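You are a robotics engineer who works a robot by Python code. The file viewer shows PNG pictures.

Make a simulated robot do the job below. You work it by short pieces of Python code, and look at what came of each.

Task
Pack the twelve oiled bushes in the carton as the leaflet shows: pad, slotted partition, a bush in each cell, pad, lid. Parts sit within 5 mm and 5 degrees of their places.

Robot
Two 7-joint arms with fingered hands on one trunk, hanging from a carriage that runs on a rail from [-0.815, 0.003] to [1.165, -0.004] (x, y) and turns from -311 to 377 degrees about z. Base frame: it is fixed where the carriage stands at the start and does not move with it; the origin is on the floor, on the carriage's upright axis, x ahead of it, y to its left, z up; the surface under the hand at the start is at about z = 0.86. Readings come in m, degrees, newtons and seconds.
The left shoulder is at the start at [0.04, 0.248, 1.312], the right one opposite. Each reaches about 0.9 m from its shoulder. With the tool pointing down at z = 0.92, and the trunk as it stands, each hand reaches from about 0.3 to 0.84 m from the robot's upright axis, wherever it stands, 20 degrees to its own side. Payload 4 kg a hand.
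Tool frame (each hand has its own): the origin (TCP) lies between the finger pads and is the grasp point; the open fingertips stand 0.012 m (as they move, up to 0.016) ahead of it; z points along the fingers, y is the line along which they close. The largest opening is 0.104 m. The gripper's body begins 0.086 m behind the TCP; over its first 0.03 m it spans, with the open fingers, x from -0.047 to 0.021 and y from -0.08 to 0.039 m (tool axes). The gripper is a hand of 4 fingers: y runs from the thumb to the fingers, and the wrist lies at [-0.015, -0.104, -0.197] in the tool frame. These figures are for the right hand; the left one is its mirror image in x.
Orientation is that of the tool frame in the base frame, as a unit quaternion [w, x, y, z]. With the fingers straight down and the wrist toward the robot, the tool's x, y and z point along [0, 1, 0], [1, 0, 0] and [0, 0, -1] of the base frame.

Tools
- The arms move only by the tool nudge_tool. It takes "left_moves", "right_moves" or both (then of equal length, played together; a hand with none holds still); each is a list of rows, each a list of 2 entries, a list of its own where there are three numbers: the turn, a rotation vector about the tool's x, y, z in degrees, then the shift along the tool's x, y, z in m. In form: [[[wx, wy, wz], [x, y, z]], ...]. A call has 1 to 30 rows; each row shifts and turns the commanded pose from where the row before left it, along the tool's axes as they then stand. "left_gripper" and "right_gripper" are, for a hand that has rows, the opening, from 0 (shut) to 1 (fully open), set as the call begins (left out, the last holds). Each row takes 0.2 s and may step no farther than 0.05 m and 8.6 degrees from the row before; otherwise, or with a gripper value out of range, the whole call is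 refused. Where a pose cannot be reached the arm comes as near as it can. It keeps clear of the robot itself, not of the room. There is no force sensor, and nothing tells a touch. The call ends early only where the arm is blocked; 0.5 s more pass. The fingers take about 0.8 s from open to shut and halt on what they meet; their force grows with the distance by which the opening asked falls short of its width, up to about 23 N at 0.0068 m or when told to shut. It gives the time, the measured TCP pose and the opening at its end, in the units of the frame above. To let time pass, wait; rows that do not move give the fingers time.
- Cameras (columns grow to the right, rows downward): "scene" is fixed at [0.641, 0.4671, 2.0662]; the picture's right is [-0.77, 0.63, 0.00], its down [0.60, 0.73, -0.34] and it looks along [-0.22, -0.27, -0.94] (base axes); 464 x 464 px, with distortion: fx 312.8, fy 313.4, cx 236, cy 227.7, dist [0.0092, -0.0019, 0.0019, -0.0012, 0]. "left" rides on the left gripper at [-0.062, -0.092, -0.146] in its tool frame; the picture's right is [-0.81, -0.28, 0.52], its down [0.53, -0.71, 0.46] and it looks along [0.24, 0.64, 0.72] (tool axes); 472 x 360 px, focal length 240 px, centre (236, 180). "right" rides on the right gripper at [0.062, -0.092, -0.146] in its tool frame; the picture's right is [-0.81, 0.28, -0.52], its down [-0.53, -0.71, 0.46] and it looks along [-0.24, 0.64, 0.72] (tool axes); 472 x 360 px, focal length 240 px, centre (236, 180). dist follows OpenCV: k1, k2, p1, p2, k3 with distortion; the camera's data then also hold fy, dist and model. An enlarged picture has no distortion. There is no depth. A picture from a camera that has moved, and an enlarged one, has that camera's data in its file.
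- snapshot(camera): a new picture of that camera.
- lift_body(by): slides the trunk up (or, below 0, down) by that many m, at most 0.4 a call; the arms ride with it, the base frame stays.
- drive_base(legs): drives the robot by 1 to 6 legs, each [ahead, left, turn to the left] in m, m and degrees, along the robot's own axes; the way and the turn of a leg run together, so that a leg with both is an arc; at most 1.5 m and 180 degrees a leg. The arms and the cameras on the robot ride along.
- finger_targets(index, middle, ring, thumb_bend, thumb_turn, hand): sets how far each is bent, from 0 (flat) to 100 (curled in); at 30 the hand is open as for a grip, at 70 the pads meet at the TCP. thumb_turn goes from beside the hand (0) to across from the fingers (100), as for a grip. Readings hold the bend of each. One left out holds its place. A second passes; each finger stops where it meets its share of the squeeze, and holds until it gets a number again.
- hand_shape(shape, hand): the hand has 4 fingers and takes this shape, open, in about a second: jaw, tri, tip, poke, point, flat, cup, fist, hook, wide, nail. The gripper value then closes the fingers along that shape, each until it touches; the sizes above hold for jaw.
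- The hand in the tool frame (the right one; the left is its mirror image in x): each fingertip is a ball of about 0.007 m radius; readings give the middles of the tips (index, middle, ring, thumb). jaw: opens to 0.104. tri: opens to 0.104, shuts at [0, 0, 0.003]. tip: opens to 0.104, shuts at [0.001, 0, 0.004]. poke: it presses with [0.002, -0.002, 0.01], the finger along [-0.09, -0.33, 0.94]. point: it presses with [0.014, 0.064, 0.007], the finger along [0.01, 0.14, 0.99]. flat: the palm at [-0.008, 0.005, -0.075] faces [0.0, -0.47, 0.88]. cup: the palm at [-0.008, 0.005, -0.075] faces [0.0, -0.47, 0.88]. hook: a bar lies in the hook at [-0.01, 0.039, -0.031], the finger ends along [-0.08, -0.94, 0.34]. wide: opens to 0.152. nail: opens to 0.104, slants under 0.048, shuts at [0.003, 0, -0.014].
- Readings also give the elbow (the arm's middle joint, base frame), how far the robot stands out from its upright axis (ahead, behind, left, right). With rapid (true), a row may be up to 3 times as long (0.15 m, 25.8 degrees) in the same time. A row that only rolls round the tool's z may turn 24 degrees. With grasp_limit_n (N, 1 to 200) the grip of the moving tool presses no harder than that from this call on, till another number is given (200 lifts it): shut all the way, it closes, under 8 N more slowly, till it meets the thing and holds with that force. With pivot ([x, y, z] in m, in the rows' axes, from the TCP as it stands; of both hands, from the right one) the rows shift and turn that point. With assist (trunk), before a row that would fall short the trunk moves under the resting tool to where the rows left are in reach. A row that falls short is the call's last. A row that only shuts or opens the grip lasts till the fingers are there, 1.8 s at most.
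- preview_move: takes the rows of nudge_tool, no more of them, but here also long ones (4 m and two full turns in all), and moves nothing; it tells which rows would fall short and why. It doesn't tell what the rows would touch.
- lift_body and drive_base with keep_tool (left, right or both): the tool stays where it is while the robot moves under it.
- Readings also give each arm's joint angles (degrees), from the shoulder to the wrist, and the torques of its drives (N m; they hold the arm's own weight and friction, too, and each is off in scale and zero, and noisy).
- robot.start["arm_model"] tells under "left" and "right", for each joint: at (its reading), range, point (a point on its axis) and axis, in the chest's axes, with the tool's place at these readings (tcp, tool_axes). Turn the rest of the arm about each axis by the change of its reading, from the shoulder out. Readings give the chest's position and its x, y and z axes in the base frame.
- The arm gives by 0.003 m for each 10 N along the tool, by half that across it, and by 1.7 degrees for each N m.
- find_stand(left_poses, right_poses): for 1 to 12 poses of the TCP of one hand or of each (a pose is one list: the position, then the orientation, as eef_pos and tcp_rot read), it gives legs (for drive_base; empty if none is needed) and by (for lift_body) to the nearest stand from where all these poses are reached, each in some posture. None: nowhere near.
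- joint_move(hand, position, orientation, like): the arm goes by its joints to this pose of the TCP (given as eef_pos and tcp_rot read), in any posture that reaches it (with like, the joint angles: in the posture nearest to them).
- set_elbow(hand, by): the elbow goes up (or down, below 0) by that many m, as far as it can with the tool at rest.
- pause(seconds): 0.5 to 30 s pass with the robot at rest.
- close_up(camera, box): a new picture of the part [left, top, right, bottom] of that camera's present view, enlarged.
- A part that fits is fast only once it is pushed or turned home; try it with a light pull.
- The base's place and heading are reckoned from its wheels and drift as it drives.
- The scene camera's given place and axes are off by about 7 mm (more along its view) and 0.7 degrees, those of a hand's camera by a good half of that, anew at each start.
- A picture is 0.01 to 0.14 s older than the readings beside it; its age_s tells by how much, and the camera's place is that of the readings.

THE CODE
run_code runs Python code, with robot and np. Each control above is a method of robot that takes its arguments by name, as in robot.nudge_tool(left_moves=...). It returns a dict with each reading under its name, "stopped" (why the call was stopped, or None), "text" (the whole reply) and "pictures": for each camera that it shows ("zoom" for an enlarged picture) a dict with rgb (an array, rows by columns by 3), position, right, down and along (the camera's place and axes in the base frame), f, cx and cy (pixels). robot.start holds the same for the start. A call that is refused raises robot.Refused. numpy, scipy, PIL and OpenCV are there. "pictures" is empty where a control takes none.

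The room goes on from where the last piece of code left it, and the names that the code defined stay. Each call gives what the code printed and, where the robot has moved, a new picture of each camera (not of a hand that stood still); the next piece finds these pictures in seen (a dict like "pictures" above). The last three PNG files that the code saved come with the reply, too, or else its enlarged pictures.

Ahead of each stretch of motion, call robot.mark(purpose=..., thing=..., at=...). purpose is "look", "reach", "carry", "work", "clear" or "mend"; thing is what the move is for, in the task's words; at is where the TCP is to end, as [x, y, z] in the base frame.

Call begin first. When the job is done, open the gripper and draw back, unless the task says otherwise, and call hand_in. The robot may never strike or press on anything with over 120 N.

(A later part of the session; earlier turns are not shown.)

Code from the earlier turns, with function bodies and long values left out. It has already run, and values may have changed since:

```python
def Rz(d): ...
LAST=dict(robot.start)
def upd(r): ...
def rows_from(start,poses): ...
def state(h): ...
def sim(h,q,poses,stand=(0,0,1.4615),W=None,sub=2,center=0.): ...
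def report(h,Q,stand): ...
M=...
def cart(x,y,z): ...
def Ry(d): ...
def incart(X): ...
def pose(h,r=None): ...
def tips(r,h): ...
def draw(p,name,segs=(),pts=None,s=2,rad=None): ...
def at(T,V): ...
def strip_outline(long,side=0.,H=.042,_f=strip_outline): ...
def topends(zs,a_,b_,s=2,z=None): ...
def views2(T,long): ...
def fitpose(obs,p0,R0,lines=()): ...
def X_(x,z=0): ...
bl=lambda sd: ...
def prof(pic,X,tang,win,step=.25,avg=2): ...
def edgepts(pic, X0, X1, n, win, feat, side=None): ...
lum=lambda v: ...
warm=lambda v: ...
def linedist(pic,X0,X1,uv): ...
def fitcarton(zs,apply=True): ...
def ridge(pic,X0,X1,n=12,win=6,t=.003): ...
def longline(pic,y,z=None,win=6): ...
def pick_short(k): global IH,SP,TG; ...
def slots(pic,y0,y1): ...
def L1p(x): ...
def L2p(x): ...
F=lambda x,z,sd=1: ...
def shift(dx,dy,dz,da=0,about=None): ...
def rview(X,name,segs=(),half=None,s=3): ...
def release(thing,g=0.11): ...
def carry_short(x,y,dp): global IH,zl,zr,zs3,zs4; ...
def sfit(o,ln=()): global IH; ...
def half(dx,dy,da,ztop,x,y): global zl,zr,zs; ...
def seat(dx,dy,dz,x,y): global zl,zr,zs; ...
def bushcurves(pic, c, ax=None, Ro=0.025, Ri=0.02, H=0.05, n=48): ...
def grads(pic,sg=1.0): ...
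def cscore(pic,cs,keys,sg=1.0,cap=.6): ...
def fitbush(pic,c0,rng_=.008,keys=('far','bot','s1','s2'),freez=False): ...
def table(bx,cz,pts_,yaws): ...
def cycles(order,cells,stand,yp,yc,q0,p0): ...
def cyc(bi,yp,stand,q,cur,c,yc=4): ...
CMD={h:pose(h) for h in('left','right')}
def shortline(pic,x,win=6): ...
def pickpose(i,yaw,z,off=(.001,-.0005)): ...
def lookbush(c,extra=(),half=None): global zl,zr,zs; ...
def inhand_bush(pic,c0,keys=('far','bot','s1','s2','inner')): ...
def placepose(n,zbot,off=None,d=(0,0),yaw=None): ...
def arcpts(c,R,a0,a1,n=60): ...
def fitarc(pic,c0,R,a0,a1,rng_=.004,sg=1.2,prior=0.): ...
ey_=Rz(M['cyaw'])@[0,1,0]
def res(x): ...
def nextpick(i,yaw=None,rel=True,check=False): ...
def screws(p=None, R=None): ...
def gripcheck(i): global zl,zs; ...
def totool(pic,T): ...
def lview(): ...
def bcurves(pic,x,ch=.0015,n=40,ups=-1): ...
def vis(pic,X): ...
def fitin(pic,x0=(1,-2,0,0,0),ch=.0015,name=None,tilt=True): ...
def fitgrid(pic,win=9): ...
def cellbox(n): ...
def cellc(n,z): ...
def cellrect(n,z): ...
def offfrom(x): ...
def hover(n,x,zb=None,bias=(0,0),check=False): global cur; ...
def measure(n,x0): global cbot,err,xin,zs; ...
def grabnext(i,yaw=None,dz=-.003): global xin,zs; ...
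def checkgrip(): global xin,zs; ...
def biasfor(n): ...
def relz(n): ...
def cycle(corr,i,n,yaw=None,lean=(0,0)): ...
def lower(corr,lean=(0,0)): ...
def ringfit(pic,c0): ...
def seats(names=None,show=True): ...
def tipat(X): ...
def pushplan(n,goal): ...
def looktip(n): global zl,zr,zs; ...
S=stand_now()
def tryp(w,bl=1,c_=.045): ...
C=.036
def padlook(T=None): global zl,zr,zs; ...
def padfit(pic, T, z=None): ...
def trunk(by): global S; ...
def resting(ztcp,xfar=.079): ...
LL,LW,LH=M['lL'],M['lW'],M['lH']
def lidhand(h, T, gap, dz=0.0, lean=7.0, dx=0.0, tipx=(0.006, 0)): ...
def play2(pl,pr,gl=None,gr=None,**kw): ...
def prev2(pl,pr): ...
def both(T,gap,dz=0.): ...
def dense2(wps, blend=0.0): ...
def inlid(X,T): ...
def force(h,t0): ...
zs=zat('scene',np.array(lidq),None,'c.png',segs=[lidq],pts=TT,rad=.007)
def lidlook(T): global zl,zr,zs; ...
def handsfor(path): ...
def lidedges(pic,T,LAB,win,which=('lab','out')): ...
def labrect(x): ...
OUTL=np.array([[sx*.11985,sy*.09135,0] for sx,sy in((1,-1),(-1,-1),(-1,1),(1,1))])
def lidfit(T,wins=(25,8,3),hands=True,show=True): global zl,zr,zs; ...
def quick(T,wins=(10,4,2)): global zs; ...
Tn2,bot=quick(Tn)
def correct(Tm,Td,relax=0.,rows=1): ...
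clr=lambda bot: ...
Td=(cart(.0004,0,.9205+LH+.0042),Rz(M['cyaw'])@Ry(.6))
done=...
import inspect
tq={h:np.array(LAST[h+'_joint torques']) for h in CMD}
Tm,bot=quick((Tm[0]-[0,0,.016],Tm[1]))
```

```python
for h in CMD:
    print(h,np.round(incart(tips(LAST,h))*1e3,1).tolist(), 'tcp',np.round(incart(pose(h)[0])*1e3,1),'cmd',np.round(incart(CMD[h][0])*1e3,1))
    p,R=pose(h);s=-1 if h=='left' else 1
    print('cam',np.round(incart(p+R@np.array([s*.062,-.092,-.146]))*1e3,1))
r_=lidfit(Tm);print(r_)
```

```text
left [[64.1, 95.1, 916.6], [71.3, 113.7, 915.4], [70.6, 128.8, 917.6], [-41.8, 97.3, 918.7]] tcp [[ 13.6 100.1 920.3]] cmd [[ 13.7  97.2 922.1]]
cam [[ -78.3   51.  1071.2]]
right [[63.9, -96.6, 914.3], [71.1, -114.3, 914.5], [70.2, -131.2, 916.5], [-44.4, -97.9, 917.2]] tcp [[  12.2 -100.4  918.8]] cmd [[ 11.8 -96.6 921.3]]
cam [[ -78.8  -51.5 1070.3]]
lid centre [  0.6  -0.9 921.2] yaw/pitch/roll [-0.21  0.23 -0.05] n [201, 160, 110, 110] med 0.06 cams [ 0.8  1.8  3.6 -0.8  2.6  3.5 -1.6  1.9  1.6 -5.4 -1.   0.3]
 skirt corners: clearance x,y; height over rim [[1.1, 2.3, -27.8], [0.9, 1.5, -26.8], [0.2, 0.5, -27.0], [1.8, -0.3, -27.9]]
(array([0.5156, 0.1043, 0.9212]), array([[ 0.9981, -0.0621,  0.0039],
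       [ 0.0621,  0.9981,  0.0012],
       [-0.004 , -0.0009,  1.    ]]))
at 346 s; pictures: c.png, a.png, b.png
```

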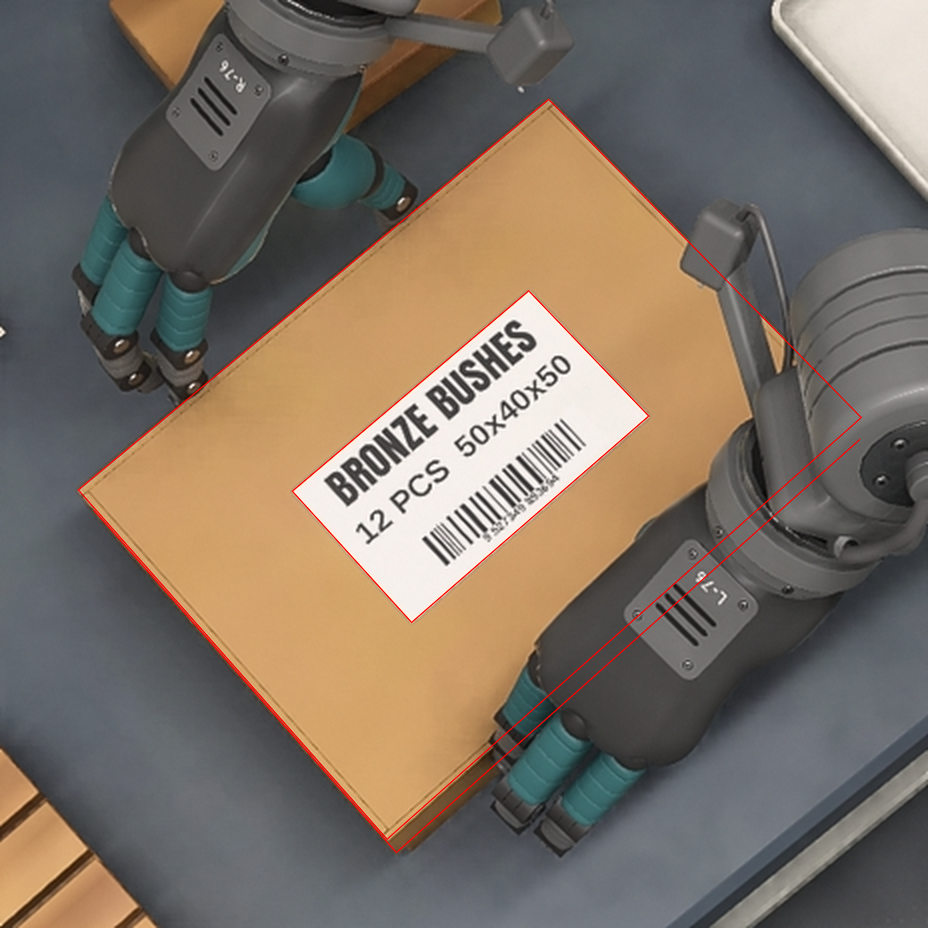

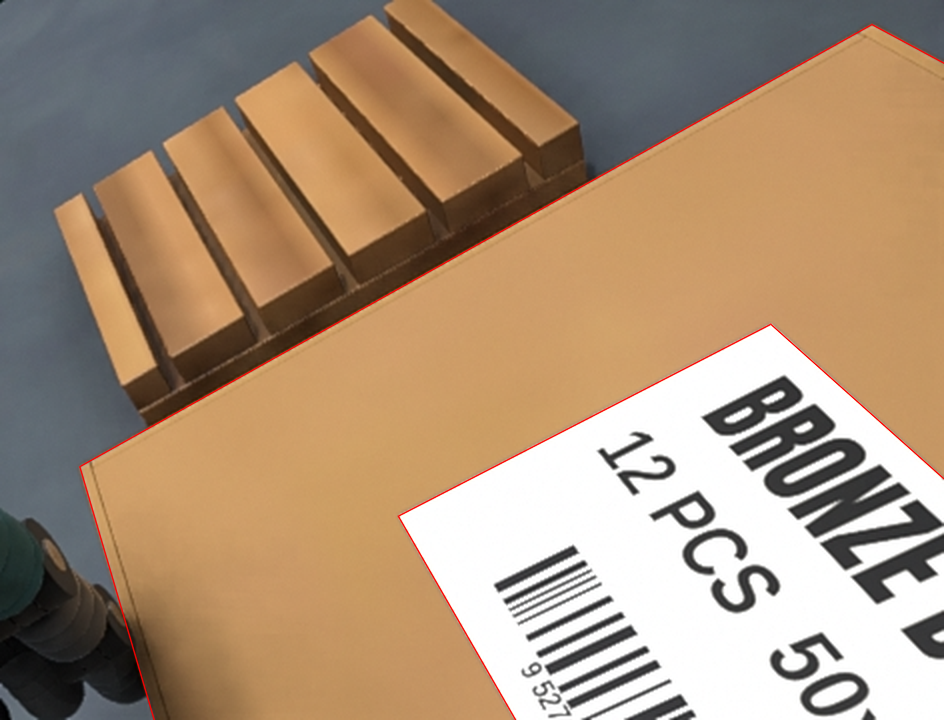

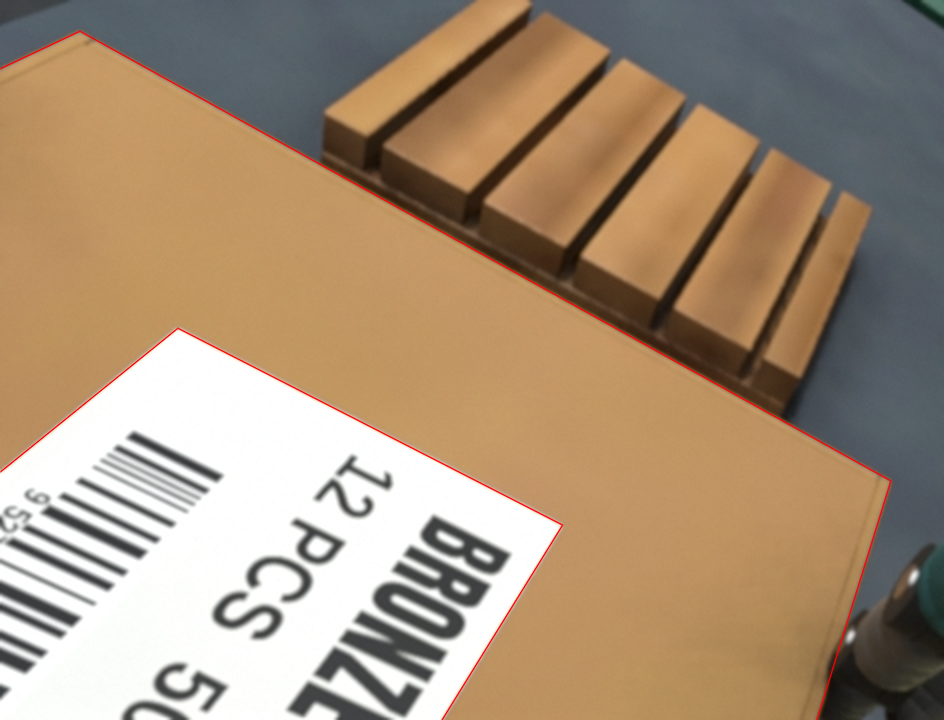

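```python
RL,RR=CMD['left'][1],CMD['right'][1]
off={h:CMD[h][0][2]-pose(h)[0][2] for h in CMD};print(off)
def W(xl,xr,y,z,n):return ((cart(xl,y,z+.0015),RL),(cart(xr,-y,z+.002),RR),n)
pl,pr=dense2([W(.0137,.0118,.104,.9205,1),W(.0137,.0118,.110,.924,1),W(.0137,.010,.111,.936,1),W(.0135,.006,.106,.946,1)])
print(prev2(pl,pr))
robot.mark(purpose='clear',thing='lid',at=[float(x) for x in pr[-1][0]])
play2(pl,pr)
tq={h:np.array(LAST[h+'_joint torques']) for h in CMD}
pl,pr=dense2([W(.013,-.001,.093,.948,1),W(.012,-.008,.080,.946,1),W(.012,-.011,.074,.941,1),W(.012,-.011,.073,.934,2),W(.012,-.011,.073,.928,3),W(.012,-.011,.073,.928,1)])
t_=prev2(pl,pr);print(t_)
robot.mark(purpose='work',thing='lid',at=[float(x) for x in pr[-1][0]])
play2(pl,pr)
print([force(h,tq[h]) for h in ('left','right')])
for h in CMD:print(h,np.round(incart(tips(LAST,h))*1e3,1).tolist())
Tm,bot=quick(Tm)
```

```text
{'left': np.float64(0.0018474960724408351), 'right': np.float64(0.002494327215175951)}
every row is in reach
left t=349.1 pos [0.5203 0.2114 0.9446] err mm [-1.1 -0.4 -2.9] deg [ 0.1  -0.1  -0.02] w 0.1004 q [11.5, 25.7, -33.9, 81.0, 7.7, -44.0, 44.9] elbow [0.099, 0.375, 1.2386] chest [-0.0243, -0.0007, 1.5276] stopped None
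right t=349.1 pos [ 0.5269 -0.001   0.9465] err mm [-1.  -0.7 -1.5] deg [-0.08 -0.12  0.25] w 0.0984 q [19.6, 3.3, -43.0, 67.3, -7.5, -47.8, 50.8] elbow [0.1467, -0.2465, 1.2261] chest [-0.0243, -0.0007, 1.5276] stopped None
every row is in reach
left t=351.4 pos [0.5252 0.178  0.9341] err mm [ 3.1 -0.7  4.6] deg [ 0.09 -1.47  0.3 ] w 0.1007 q [11.9, 20.5, -34.6, 77.7, 1.0, -42.9, 47.7] elbow [0.1031, 0.3454, 1.2272] chest [-0.024, -0.0007, 1.5278] stopped None
right t=351.4 pos [0.5116 0.0312 0.9346] err mm [ 2.8 -0.3  4.6] deg [ 0.01 -1.48 -0.08] w 0.1025 q [18.0, -0.7, -44.2, 64.5, -15.0, -46.4, 55.9] elbow [0.136, -0.2221, 1.224] chest [-0.024, -0.0007, 1.5278] stopped None
[array([  2.2,  -3.8, -12.9]), array([-2.6,  1.7, -8.9])]
left [[74.6, 68.6, 934.1], [72.1, 85.0, 932.8], [72.1, 100.7, 932.6], [-44.7, 69.6, 931.0]]
right [[48.8, -70.3, 933.5], [49.6, -88.1, 931.1], [49.8, -104.4, 933.7], [-68.5, -69.1, 930.0]]
lid [  1.7   0.1 922.1] ypr [-0.02  0.12  0.02] med 0.04 skirt [[2.6, 0.9, -26.7], [-0.6, 0.8, -26.2], [-0.7, 1.2, -26.1], [2.7, 1.1, -26.6]]
at 351 s; pictures: scene, right, left, 1124_zoom.png
```

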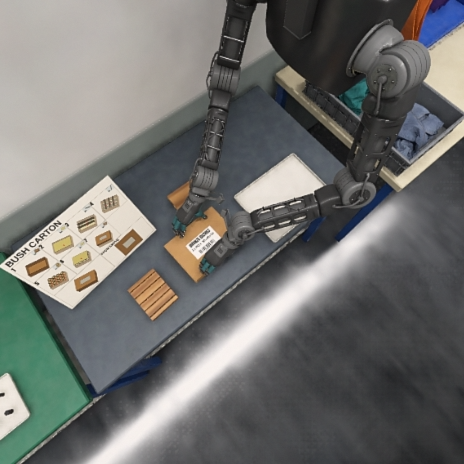

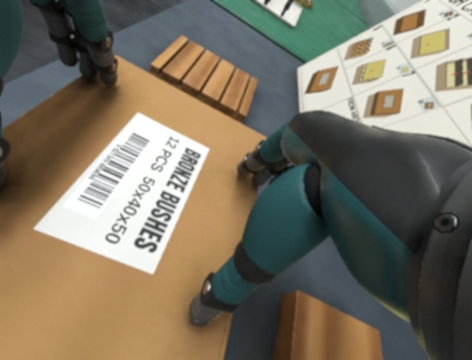

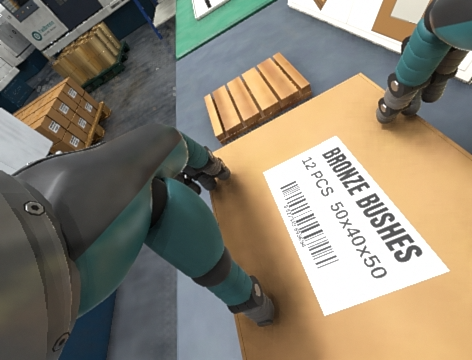

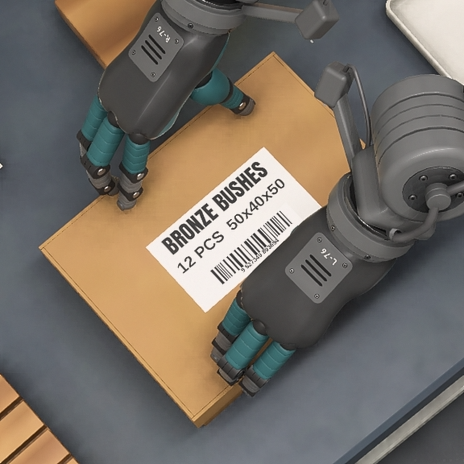

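```python
pl,pr=dense2([W(.012,-.011,.073,.936,1),W(.012,-.011,.074,.955,1),W(.008,-.013,.085,.985,1),W(-.015,-.022,.125,1.04,2),W(-.045,-.035,.165,1.075,2),W(-.052,-.038,.172,1.08,1)])
print(prev2(pl,pr))
for h,P in (('left',pl),('right',pr)):
    Q=sim(h,LAST[h+'_joint angles'],P,S,center=C);print(h,report(h,Q,S),np.round(P[-1][0],3))
```

```text
every row is in reach
left min elbow y 0.348 z 1.231, min margin 29 at 7 [ -2  46 -23 115  19 -58  47]; end [ -2  46 -23 115  19 -58  47] elbow [0.04 0.47 1.29] [0.452 0.273 1.082]
right min elbow y -0.327 z 1.221, min margin 22 at 0 [ 18  -1 -44  65 -13 -48  54]; end [ 12  17 -37 104   2 -70  44] elbow [ 0.11 -0.33  1.23] [ 0.488 -0.069  1.082]
at 351 s; pictures: scene
```

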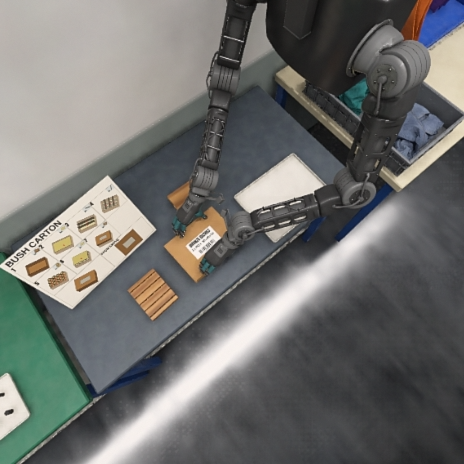

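```python
def W2(l,r,n):return ((cart(*l),RL),(cart(*r),RR),n)
for r_end in ((-.011,-.10,1.05),(-.011,-.11,1.06),(0.0,-.11,1.08),(-.02,-.12,1.05),(0.01,-.12,1.07)):
    r_end=np.array(r_end);a=np.array([-.011,-.078,.987])
    pl,pr=dense2([W(.012,-.011,.073,.936,1),W(.012,-.011,.074,.955,1),W2((.008,.085,.987),a,1),W2((-.015,.125,1.04),a+(r_end-a)*.55,2),W2((-.045,.165,1.075),a+(r_end-a)*.95,2),W2((-.052,.172,1.08),r_end,1)])
    Q=sim('right',LAST['right_joint angles'],pr,S,center=C);print(r_end,report('right',Q,S))
```

```text
[-0.011 -0.1    1.05 ] min elbow y -0.263 z 1.223, min margin 22 at 0 [ 18  -1 -44  65 -13 -48  54]; end [ 17   6 -41  89  -5 -65  47] elbow [ 0.13 -0.26  1.22]
[-0.011 -0.11   1.06 ] min elbow y -0.271 z 1.223, min margin 22 at 0 [ 18  -1 -44  65 -13 -48  54]; end [ 17   8 -41  91  -4 -67  46] elbow [ 0.13 -0.27  1.22]
[ 0.   -0.11  1.08] min elbow y -0.269 z 1.224, min margin 22 at 0 [ 18  -1 -44  65 -13 -48  54]; end [ 19   7 -40  92  -2 -69  45] elbow [ 0.15 -0.27  1.23]
[-0.02 -0.12  1.05] min elbow y -0.281 z 1.221, min margin 22 at 0 [ 18  -1 -44  65 -13 -48  54]; end [ 15   9 -41  92  -4 -66  46] elbow [ 0.12 -0.28  1.22]
[ 0.01 -0.12  1.07] min elbow y -0.272 z 1.224, min margin 22 at 0 [ 18  -1 -44  65 -13 -48  54]; end [ 20   8 -40  89  -1 -67  44] elbow [ 0.15 -0.27  1.23]
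at 351 s; pictures: none, as the robot has not moved
```

```python
r_end=np.array((0.0,-.115,1.08));a=np.array([-.011,-.078,.987])
pl,pr=dense2([W(.012,-.011,.073,.936,1),W(.012,-.011,.074,.955,1),W2((.008,.087,.987),a,1),W2((-.015,.14,1.04),a+(r_end-a)*.55,2),W2((-.045,.195,1.075),a+(r_end-a)*.95,2),W2((-.052,.205,1.08),r_end,1)])
t_=prev2(pl,pr);print(t_);assert 'every row' in t_
robot.mark(purpose='clear',thing='lid',at=[float(x) for x in pr[-1][0]])
play2(pl,pr)
Tm,bot=quick(Tm)
r_=lidfit(Tm)
```

```text
every row is in reach
left t=353.6 pos [0.451  0.3063 1.0771] err mm [ 1.4  0.1 -2.9] deg [-0.07  0.06  0.13] w 0.1015 q [-4.3, 50.2, -19.8, 113.4, 23.4, -54.0, 45.9] elbow [0.0225, 0.4935, 1.3105] chest [-0.0243, 0.0001, 1.5267] stopped None
right t=353.6 pos [ 0.5226 -0.0108  1.0788] err mm [ 0.1 -1.1 -1.2] deg [ 0.   -0.04  0.18] w 0.1031 q [23.8, 12.8, -46.8, 92.2, 2.5, -68.8, 51.4] elbow [0.1673, -0.2969, 1.2422] chest [-0.0243, 0.0001, 1.5267] stopped None
lid [  1.6   0.1 922.9] ypr [-0.04  0.15  0.01] med 0.03 skirt [[2.5, 1.0, -26.0], [-0.5, 0.8, -25.4], [-0.6, 1.2, -25.3], [2.6, 1.0, -25.9]]
lid centre [  1.4  -0.6 921.3] yaw/pitch/roll [-0.07  0.26  0.13] n [216, 160, 108, 120] med 0.06 cams [ 1.3  0.8  2.5 -0.7  5.8  3.6 -1.5  1.3  3.2 -3.3 -1.1  1.8]
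 skirt corners: clearance x,y; height over rim [[2.2, 1.7, -28.0], [-0.2, 1.4, -26.9], [-0.4, 0.6, -26.6], [2.4, 0.3, -27.6]]
at 354 s; pictures: scene, right, left, c.png, a.png, b.png
```

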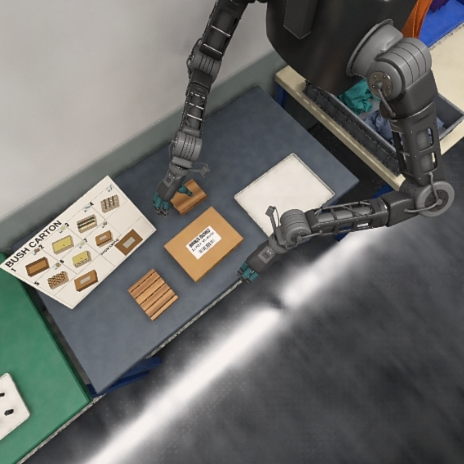

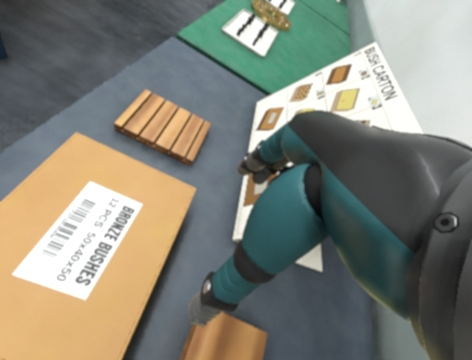

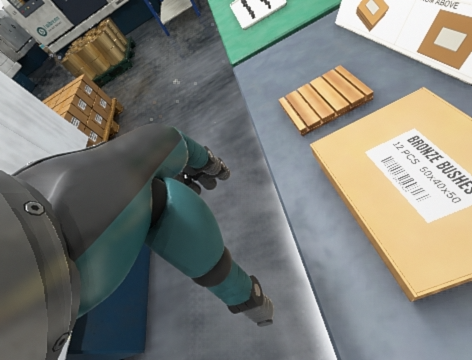

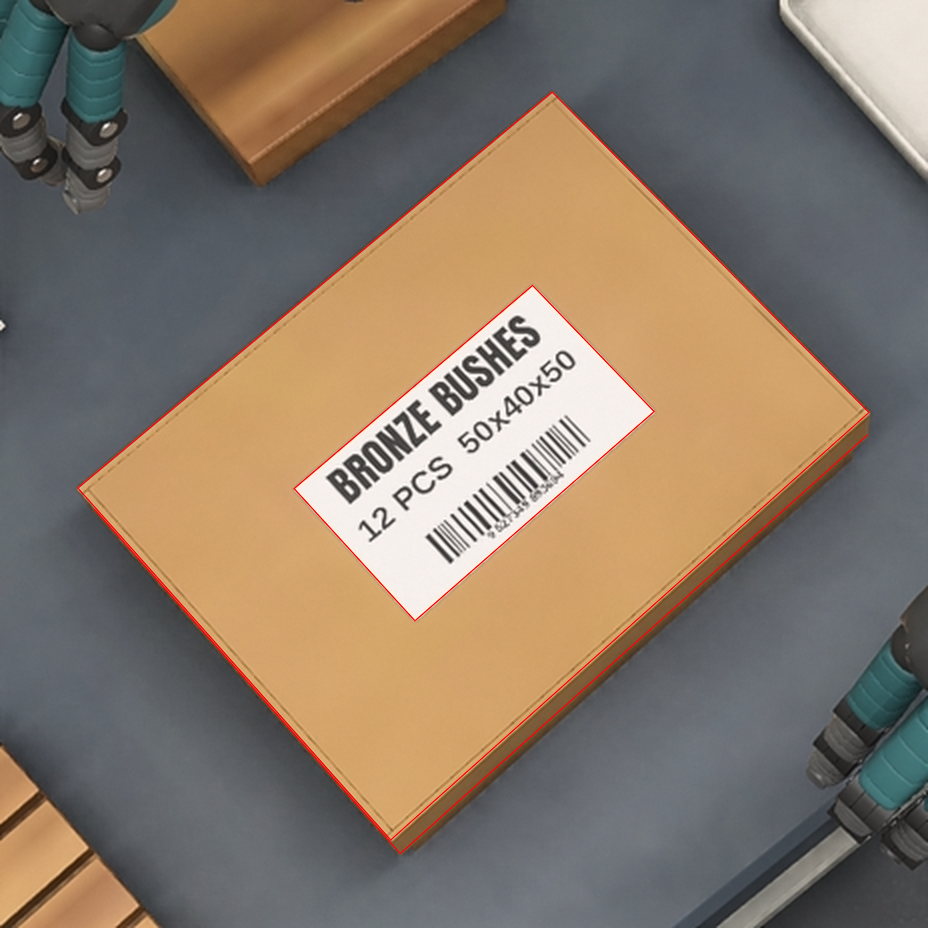

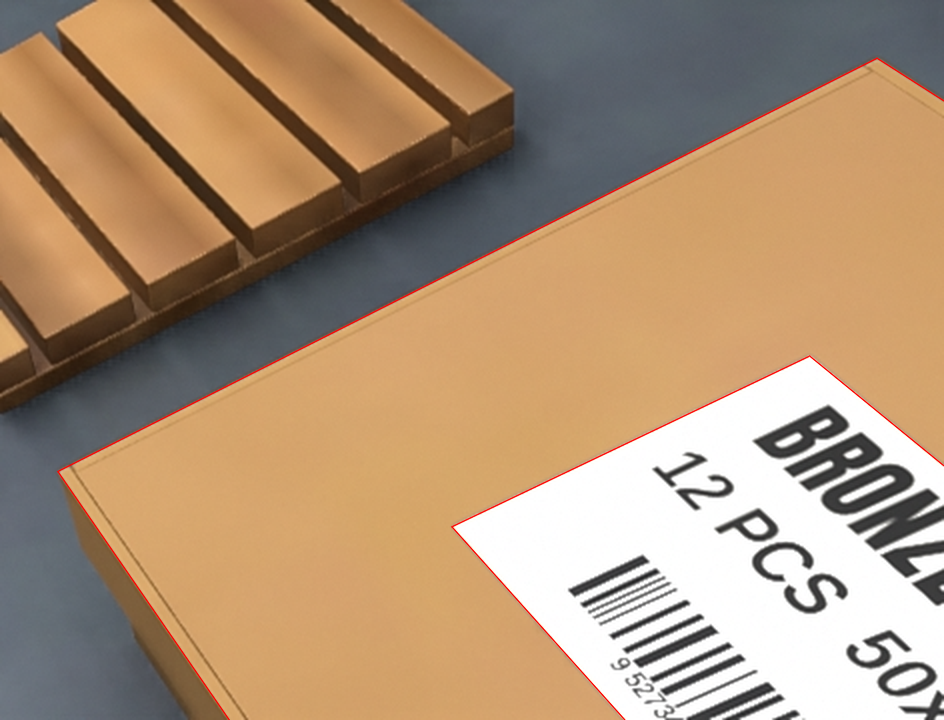

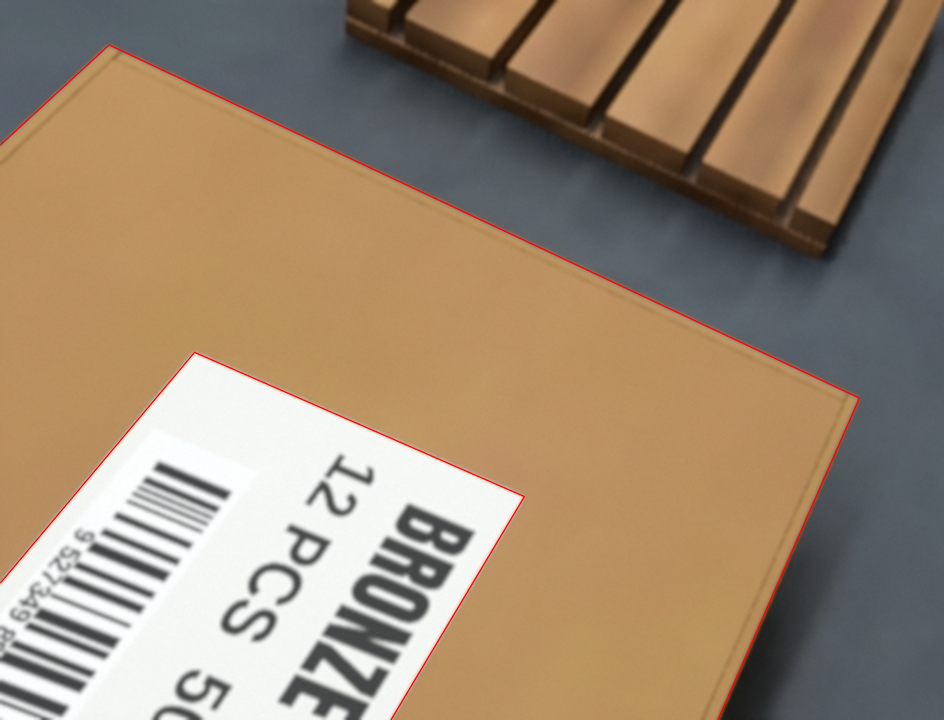

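```python
from PIL import Image
a=robot.start['pictures']['scene']['rgb'];b=robot.snapshot(camera='scene')['pictures']['scene']['rgb']
im=np.hstack([a[130:350,0:350],b[130:350,0:350]])
Image.fromarray(im.astype(np.uint8)).resize((1750,550),Image.LANCZOS).save('cmp.png')
```

```text
at 354 s; pictures: cmp.png
```

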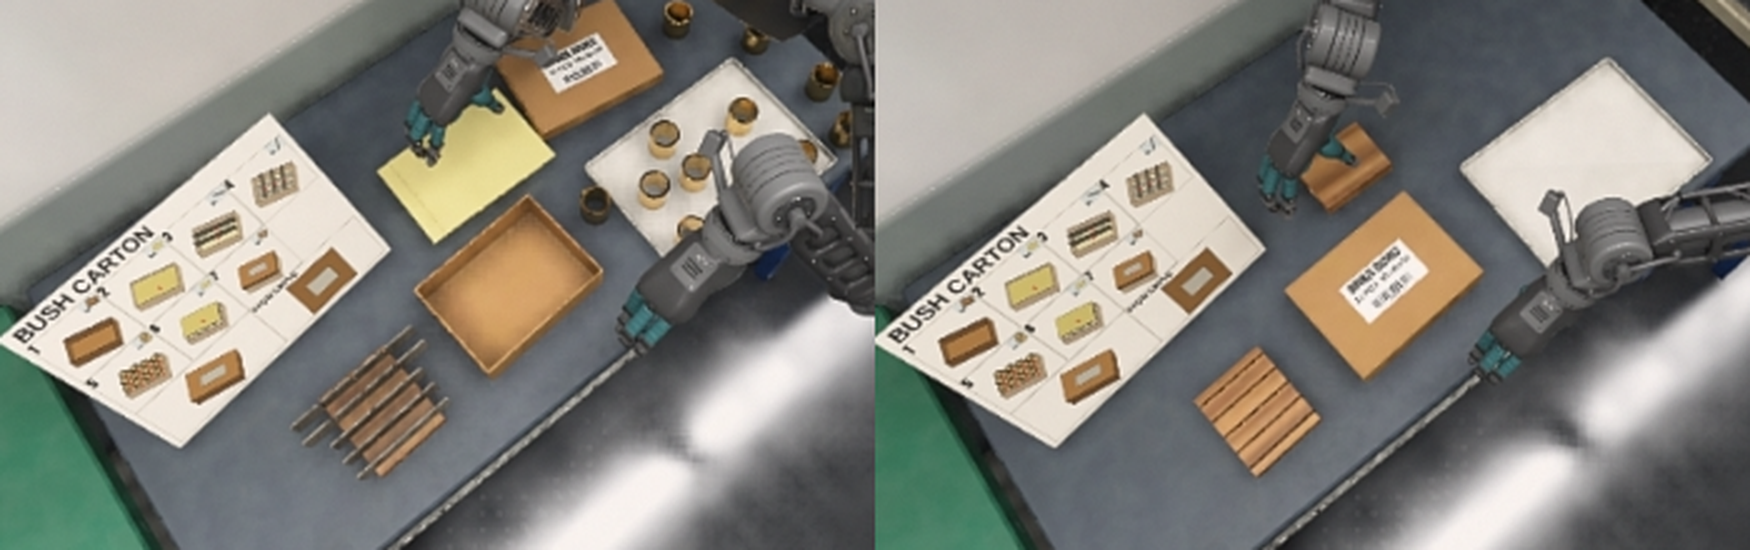

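Request:
hand_in()

```text
Handed in.
```

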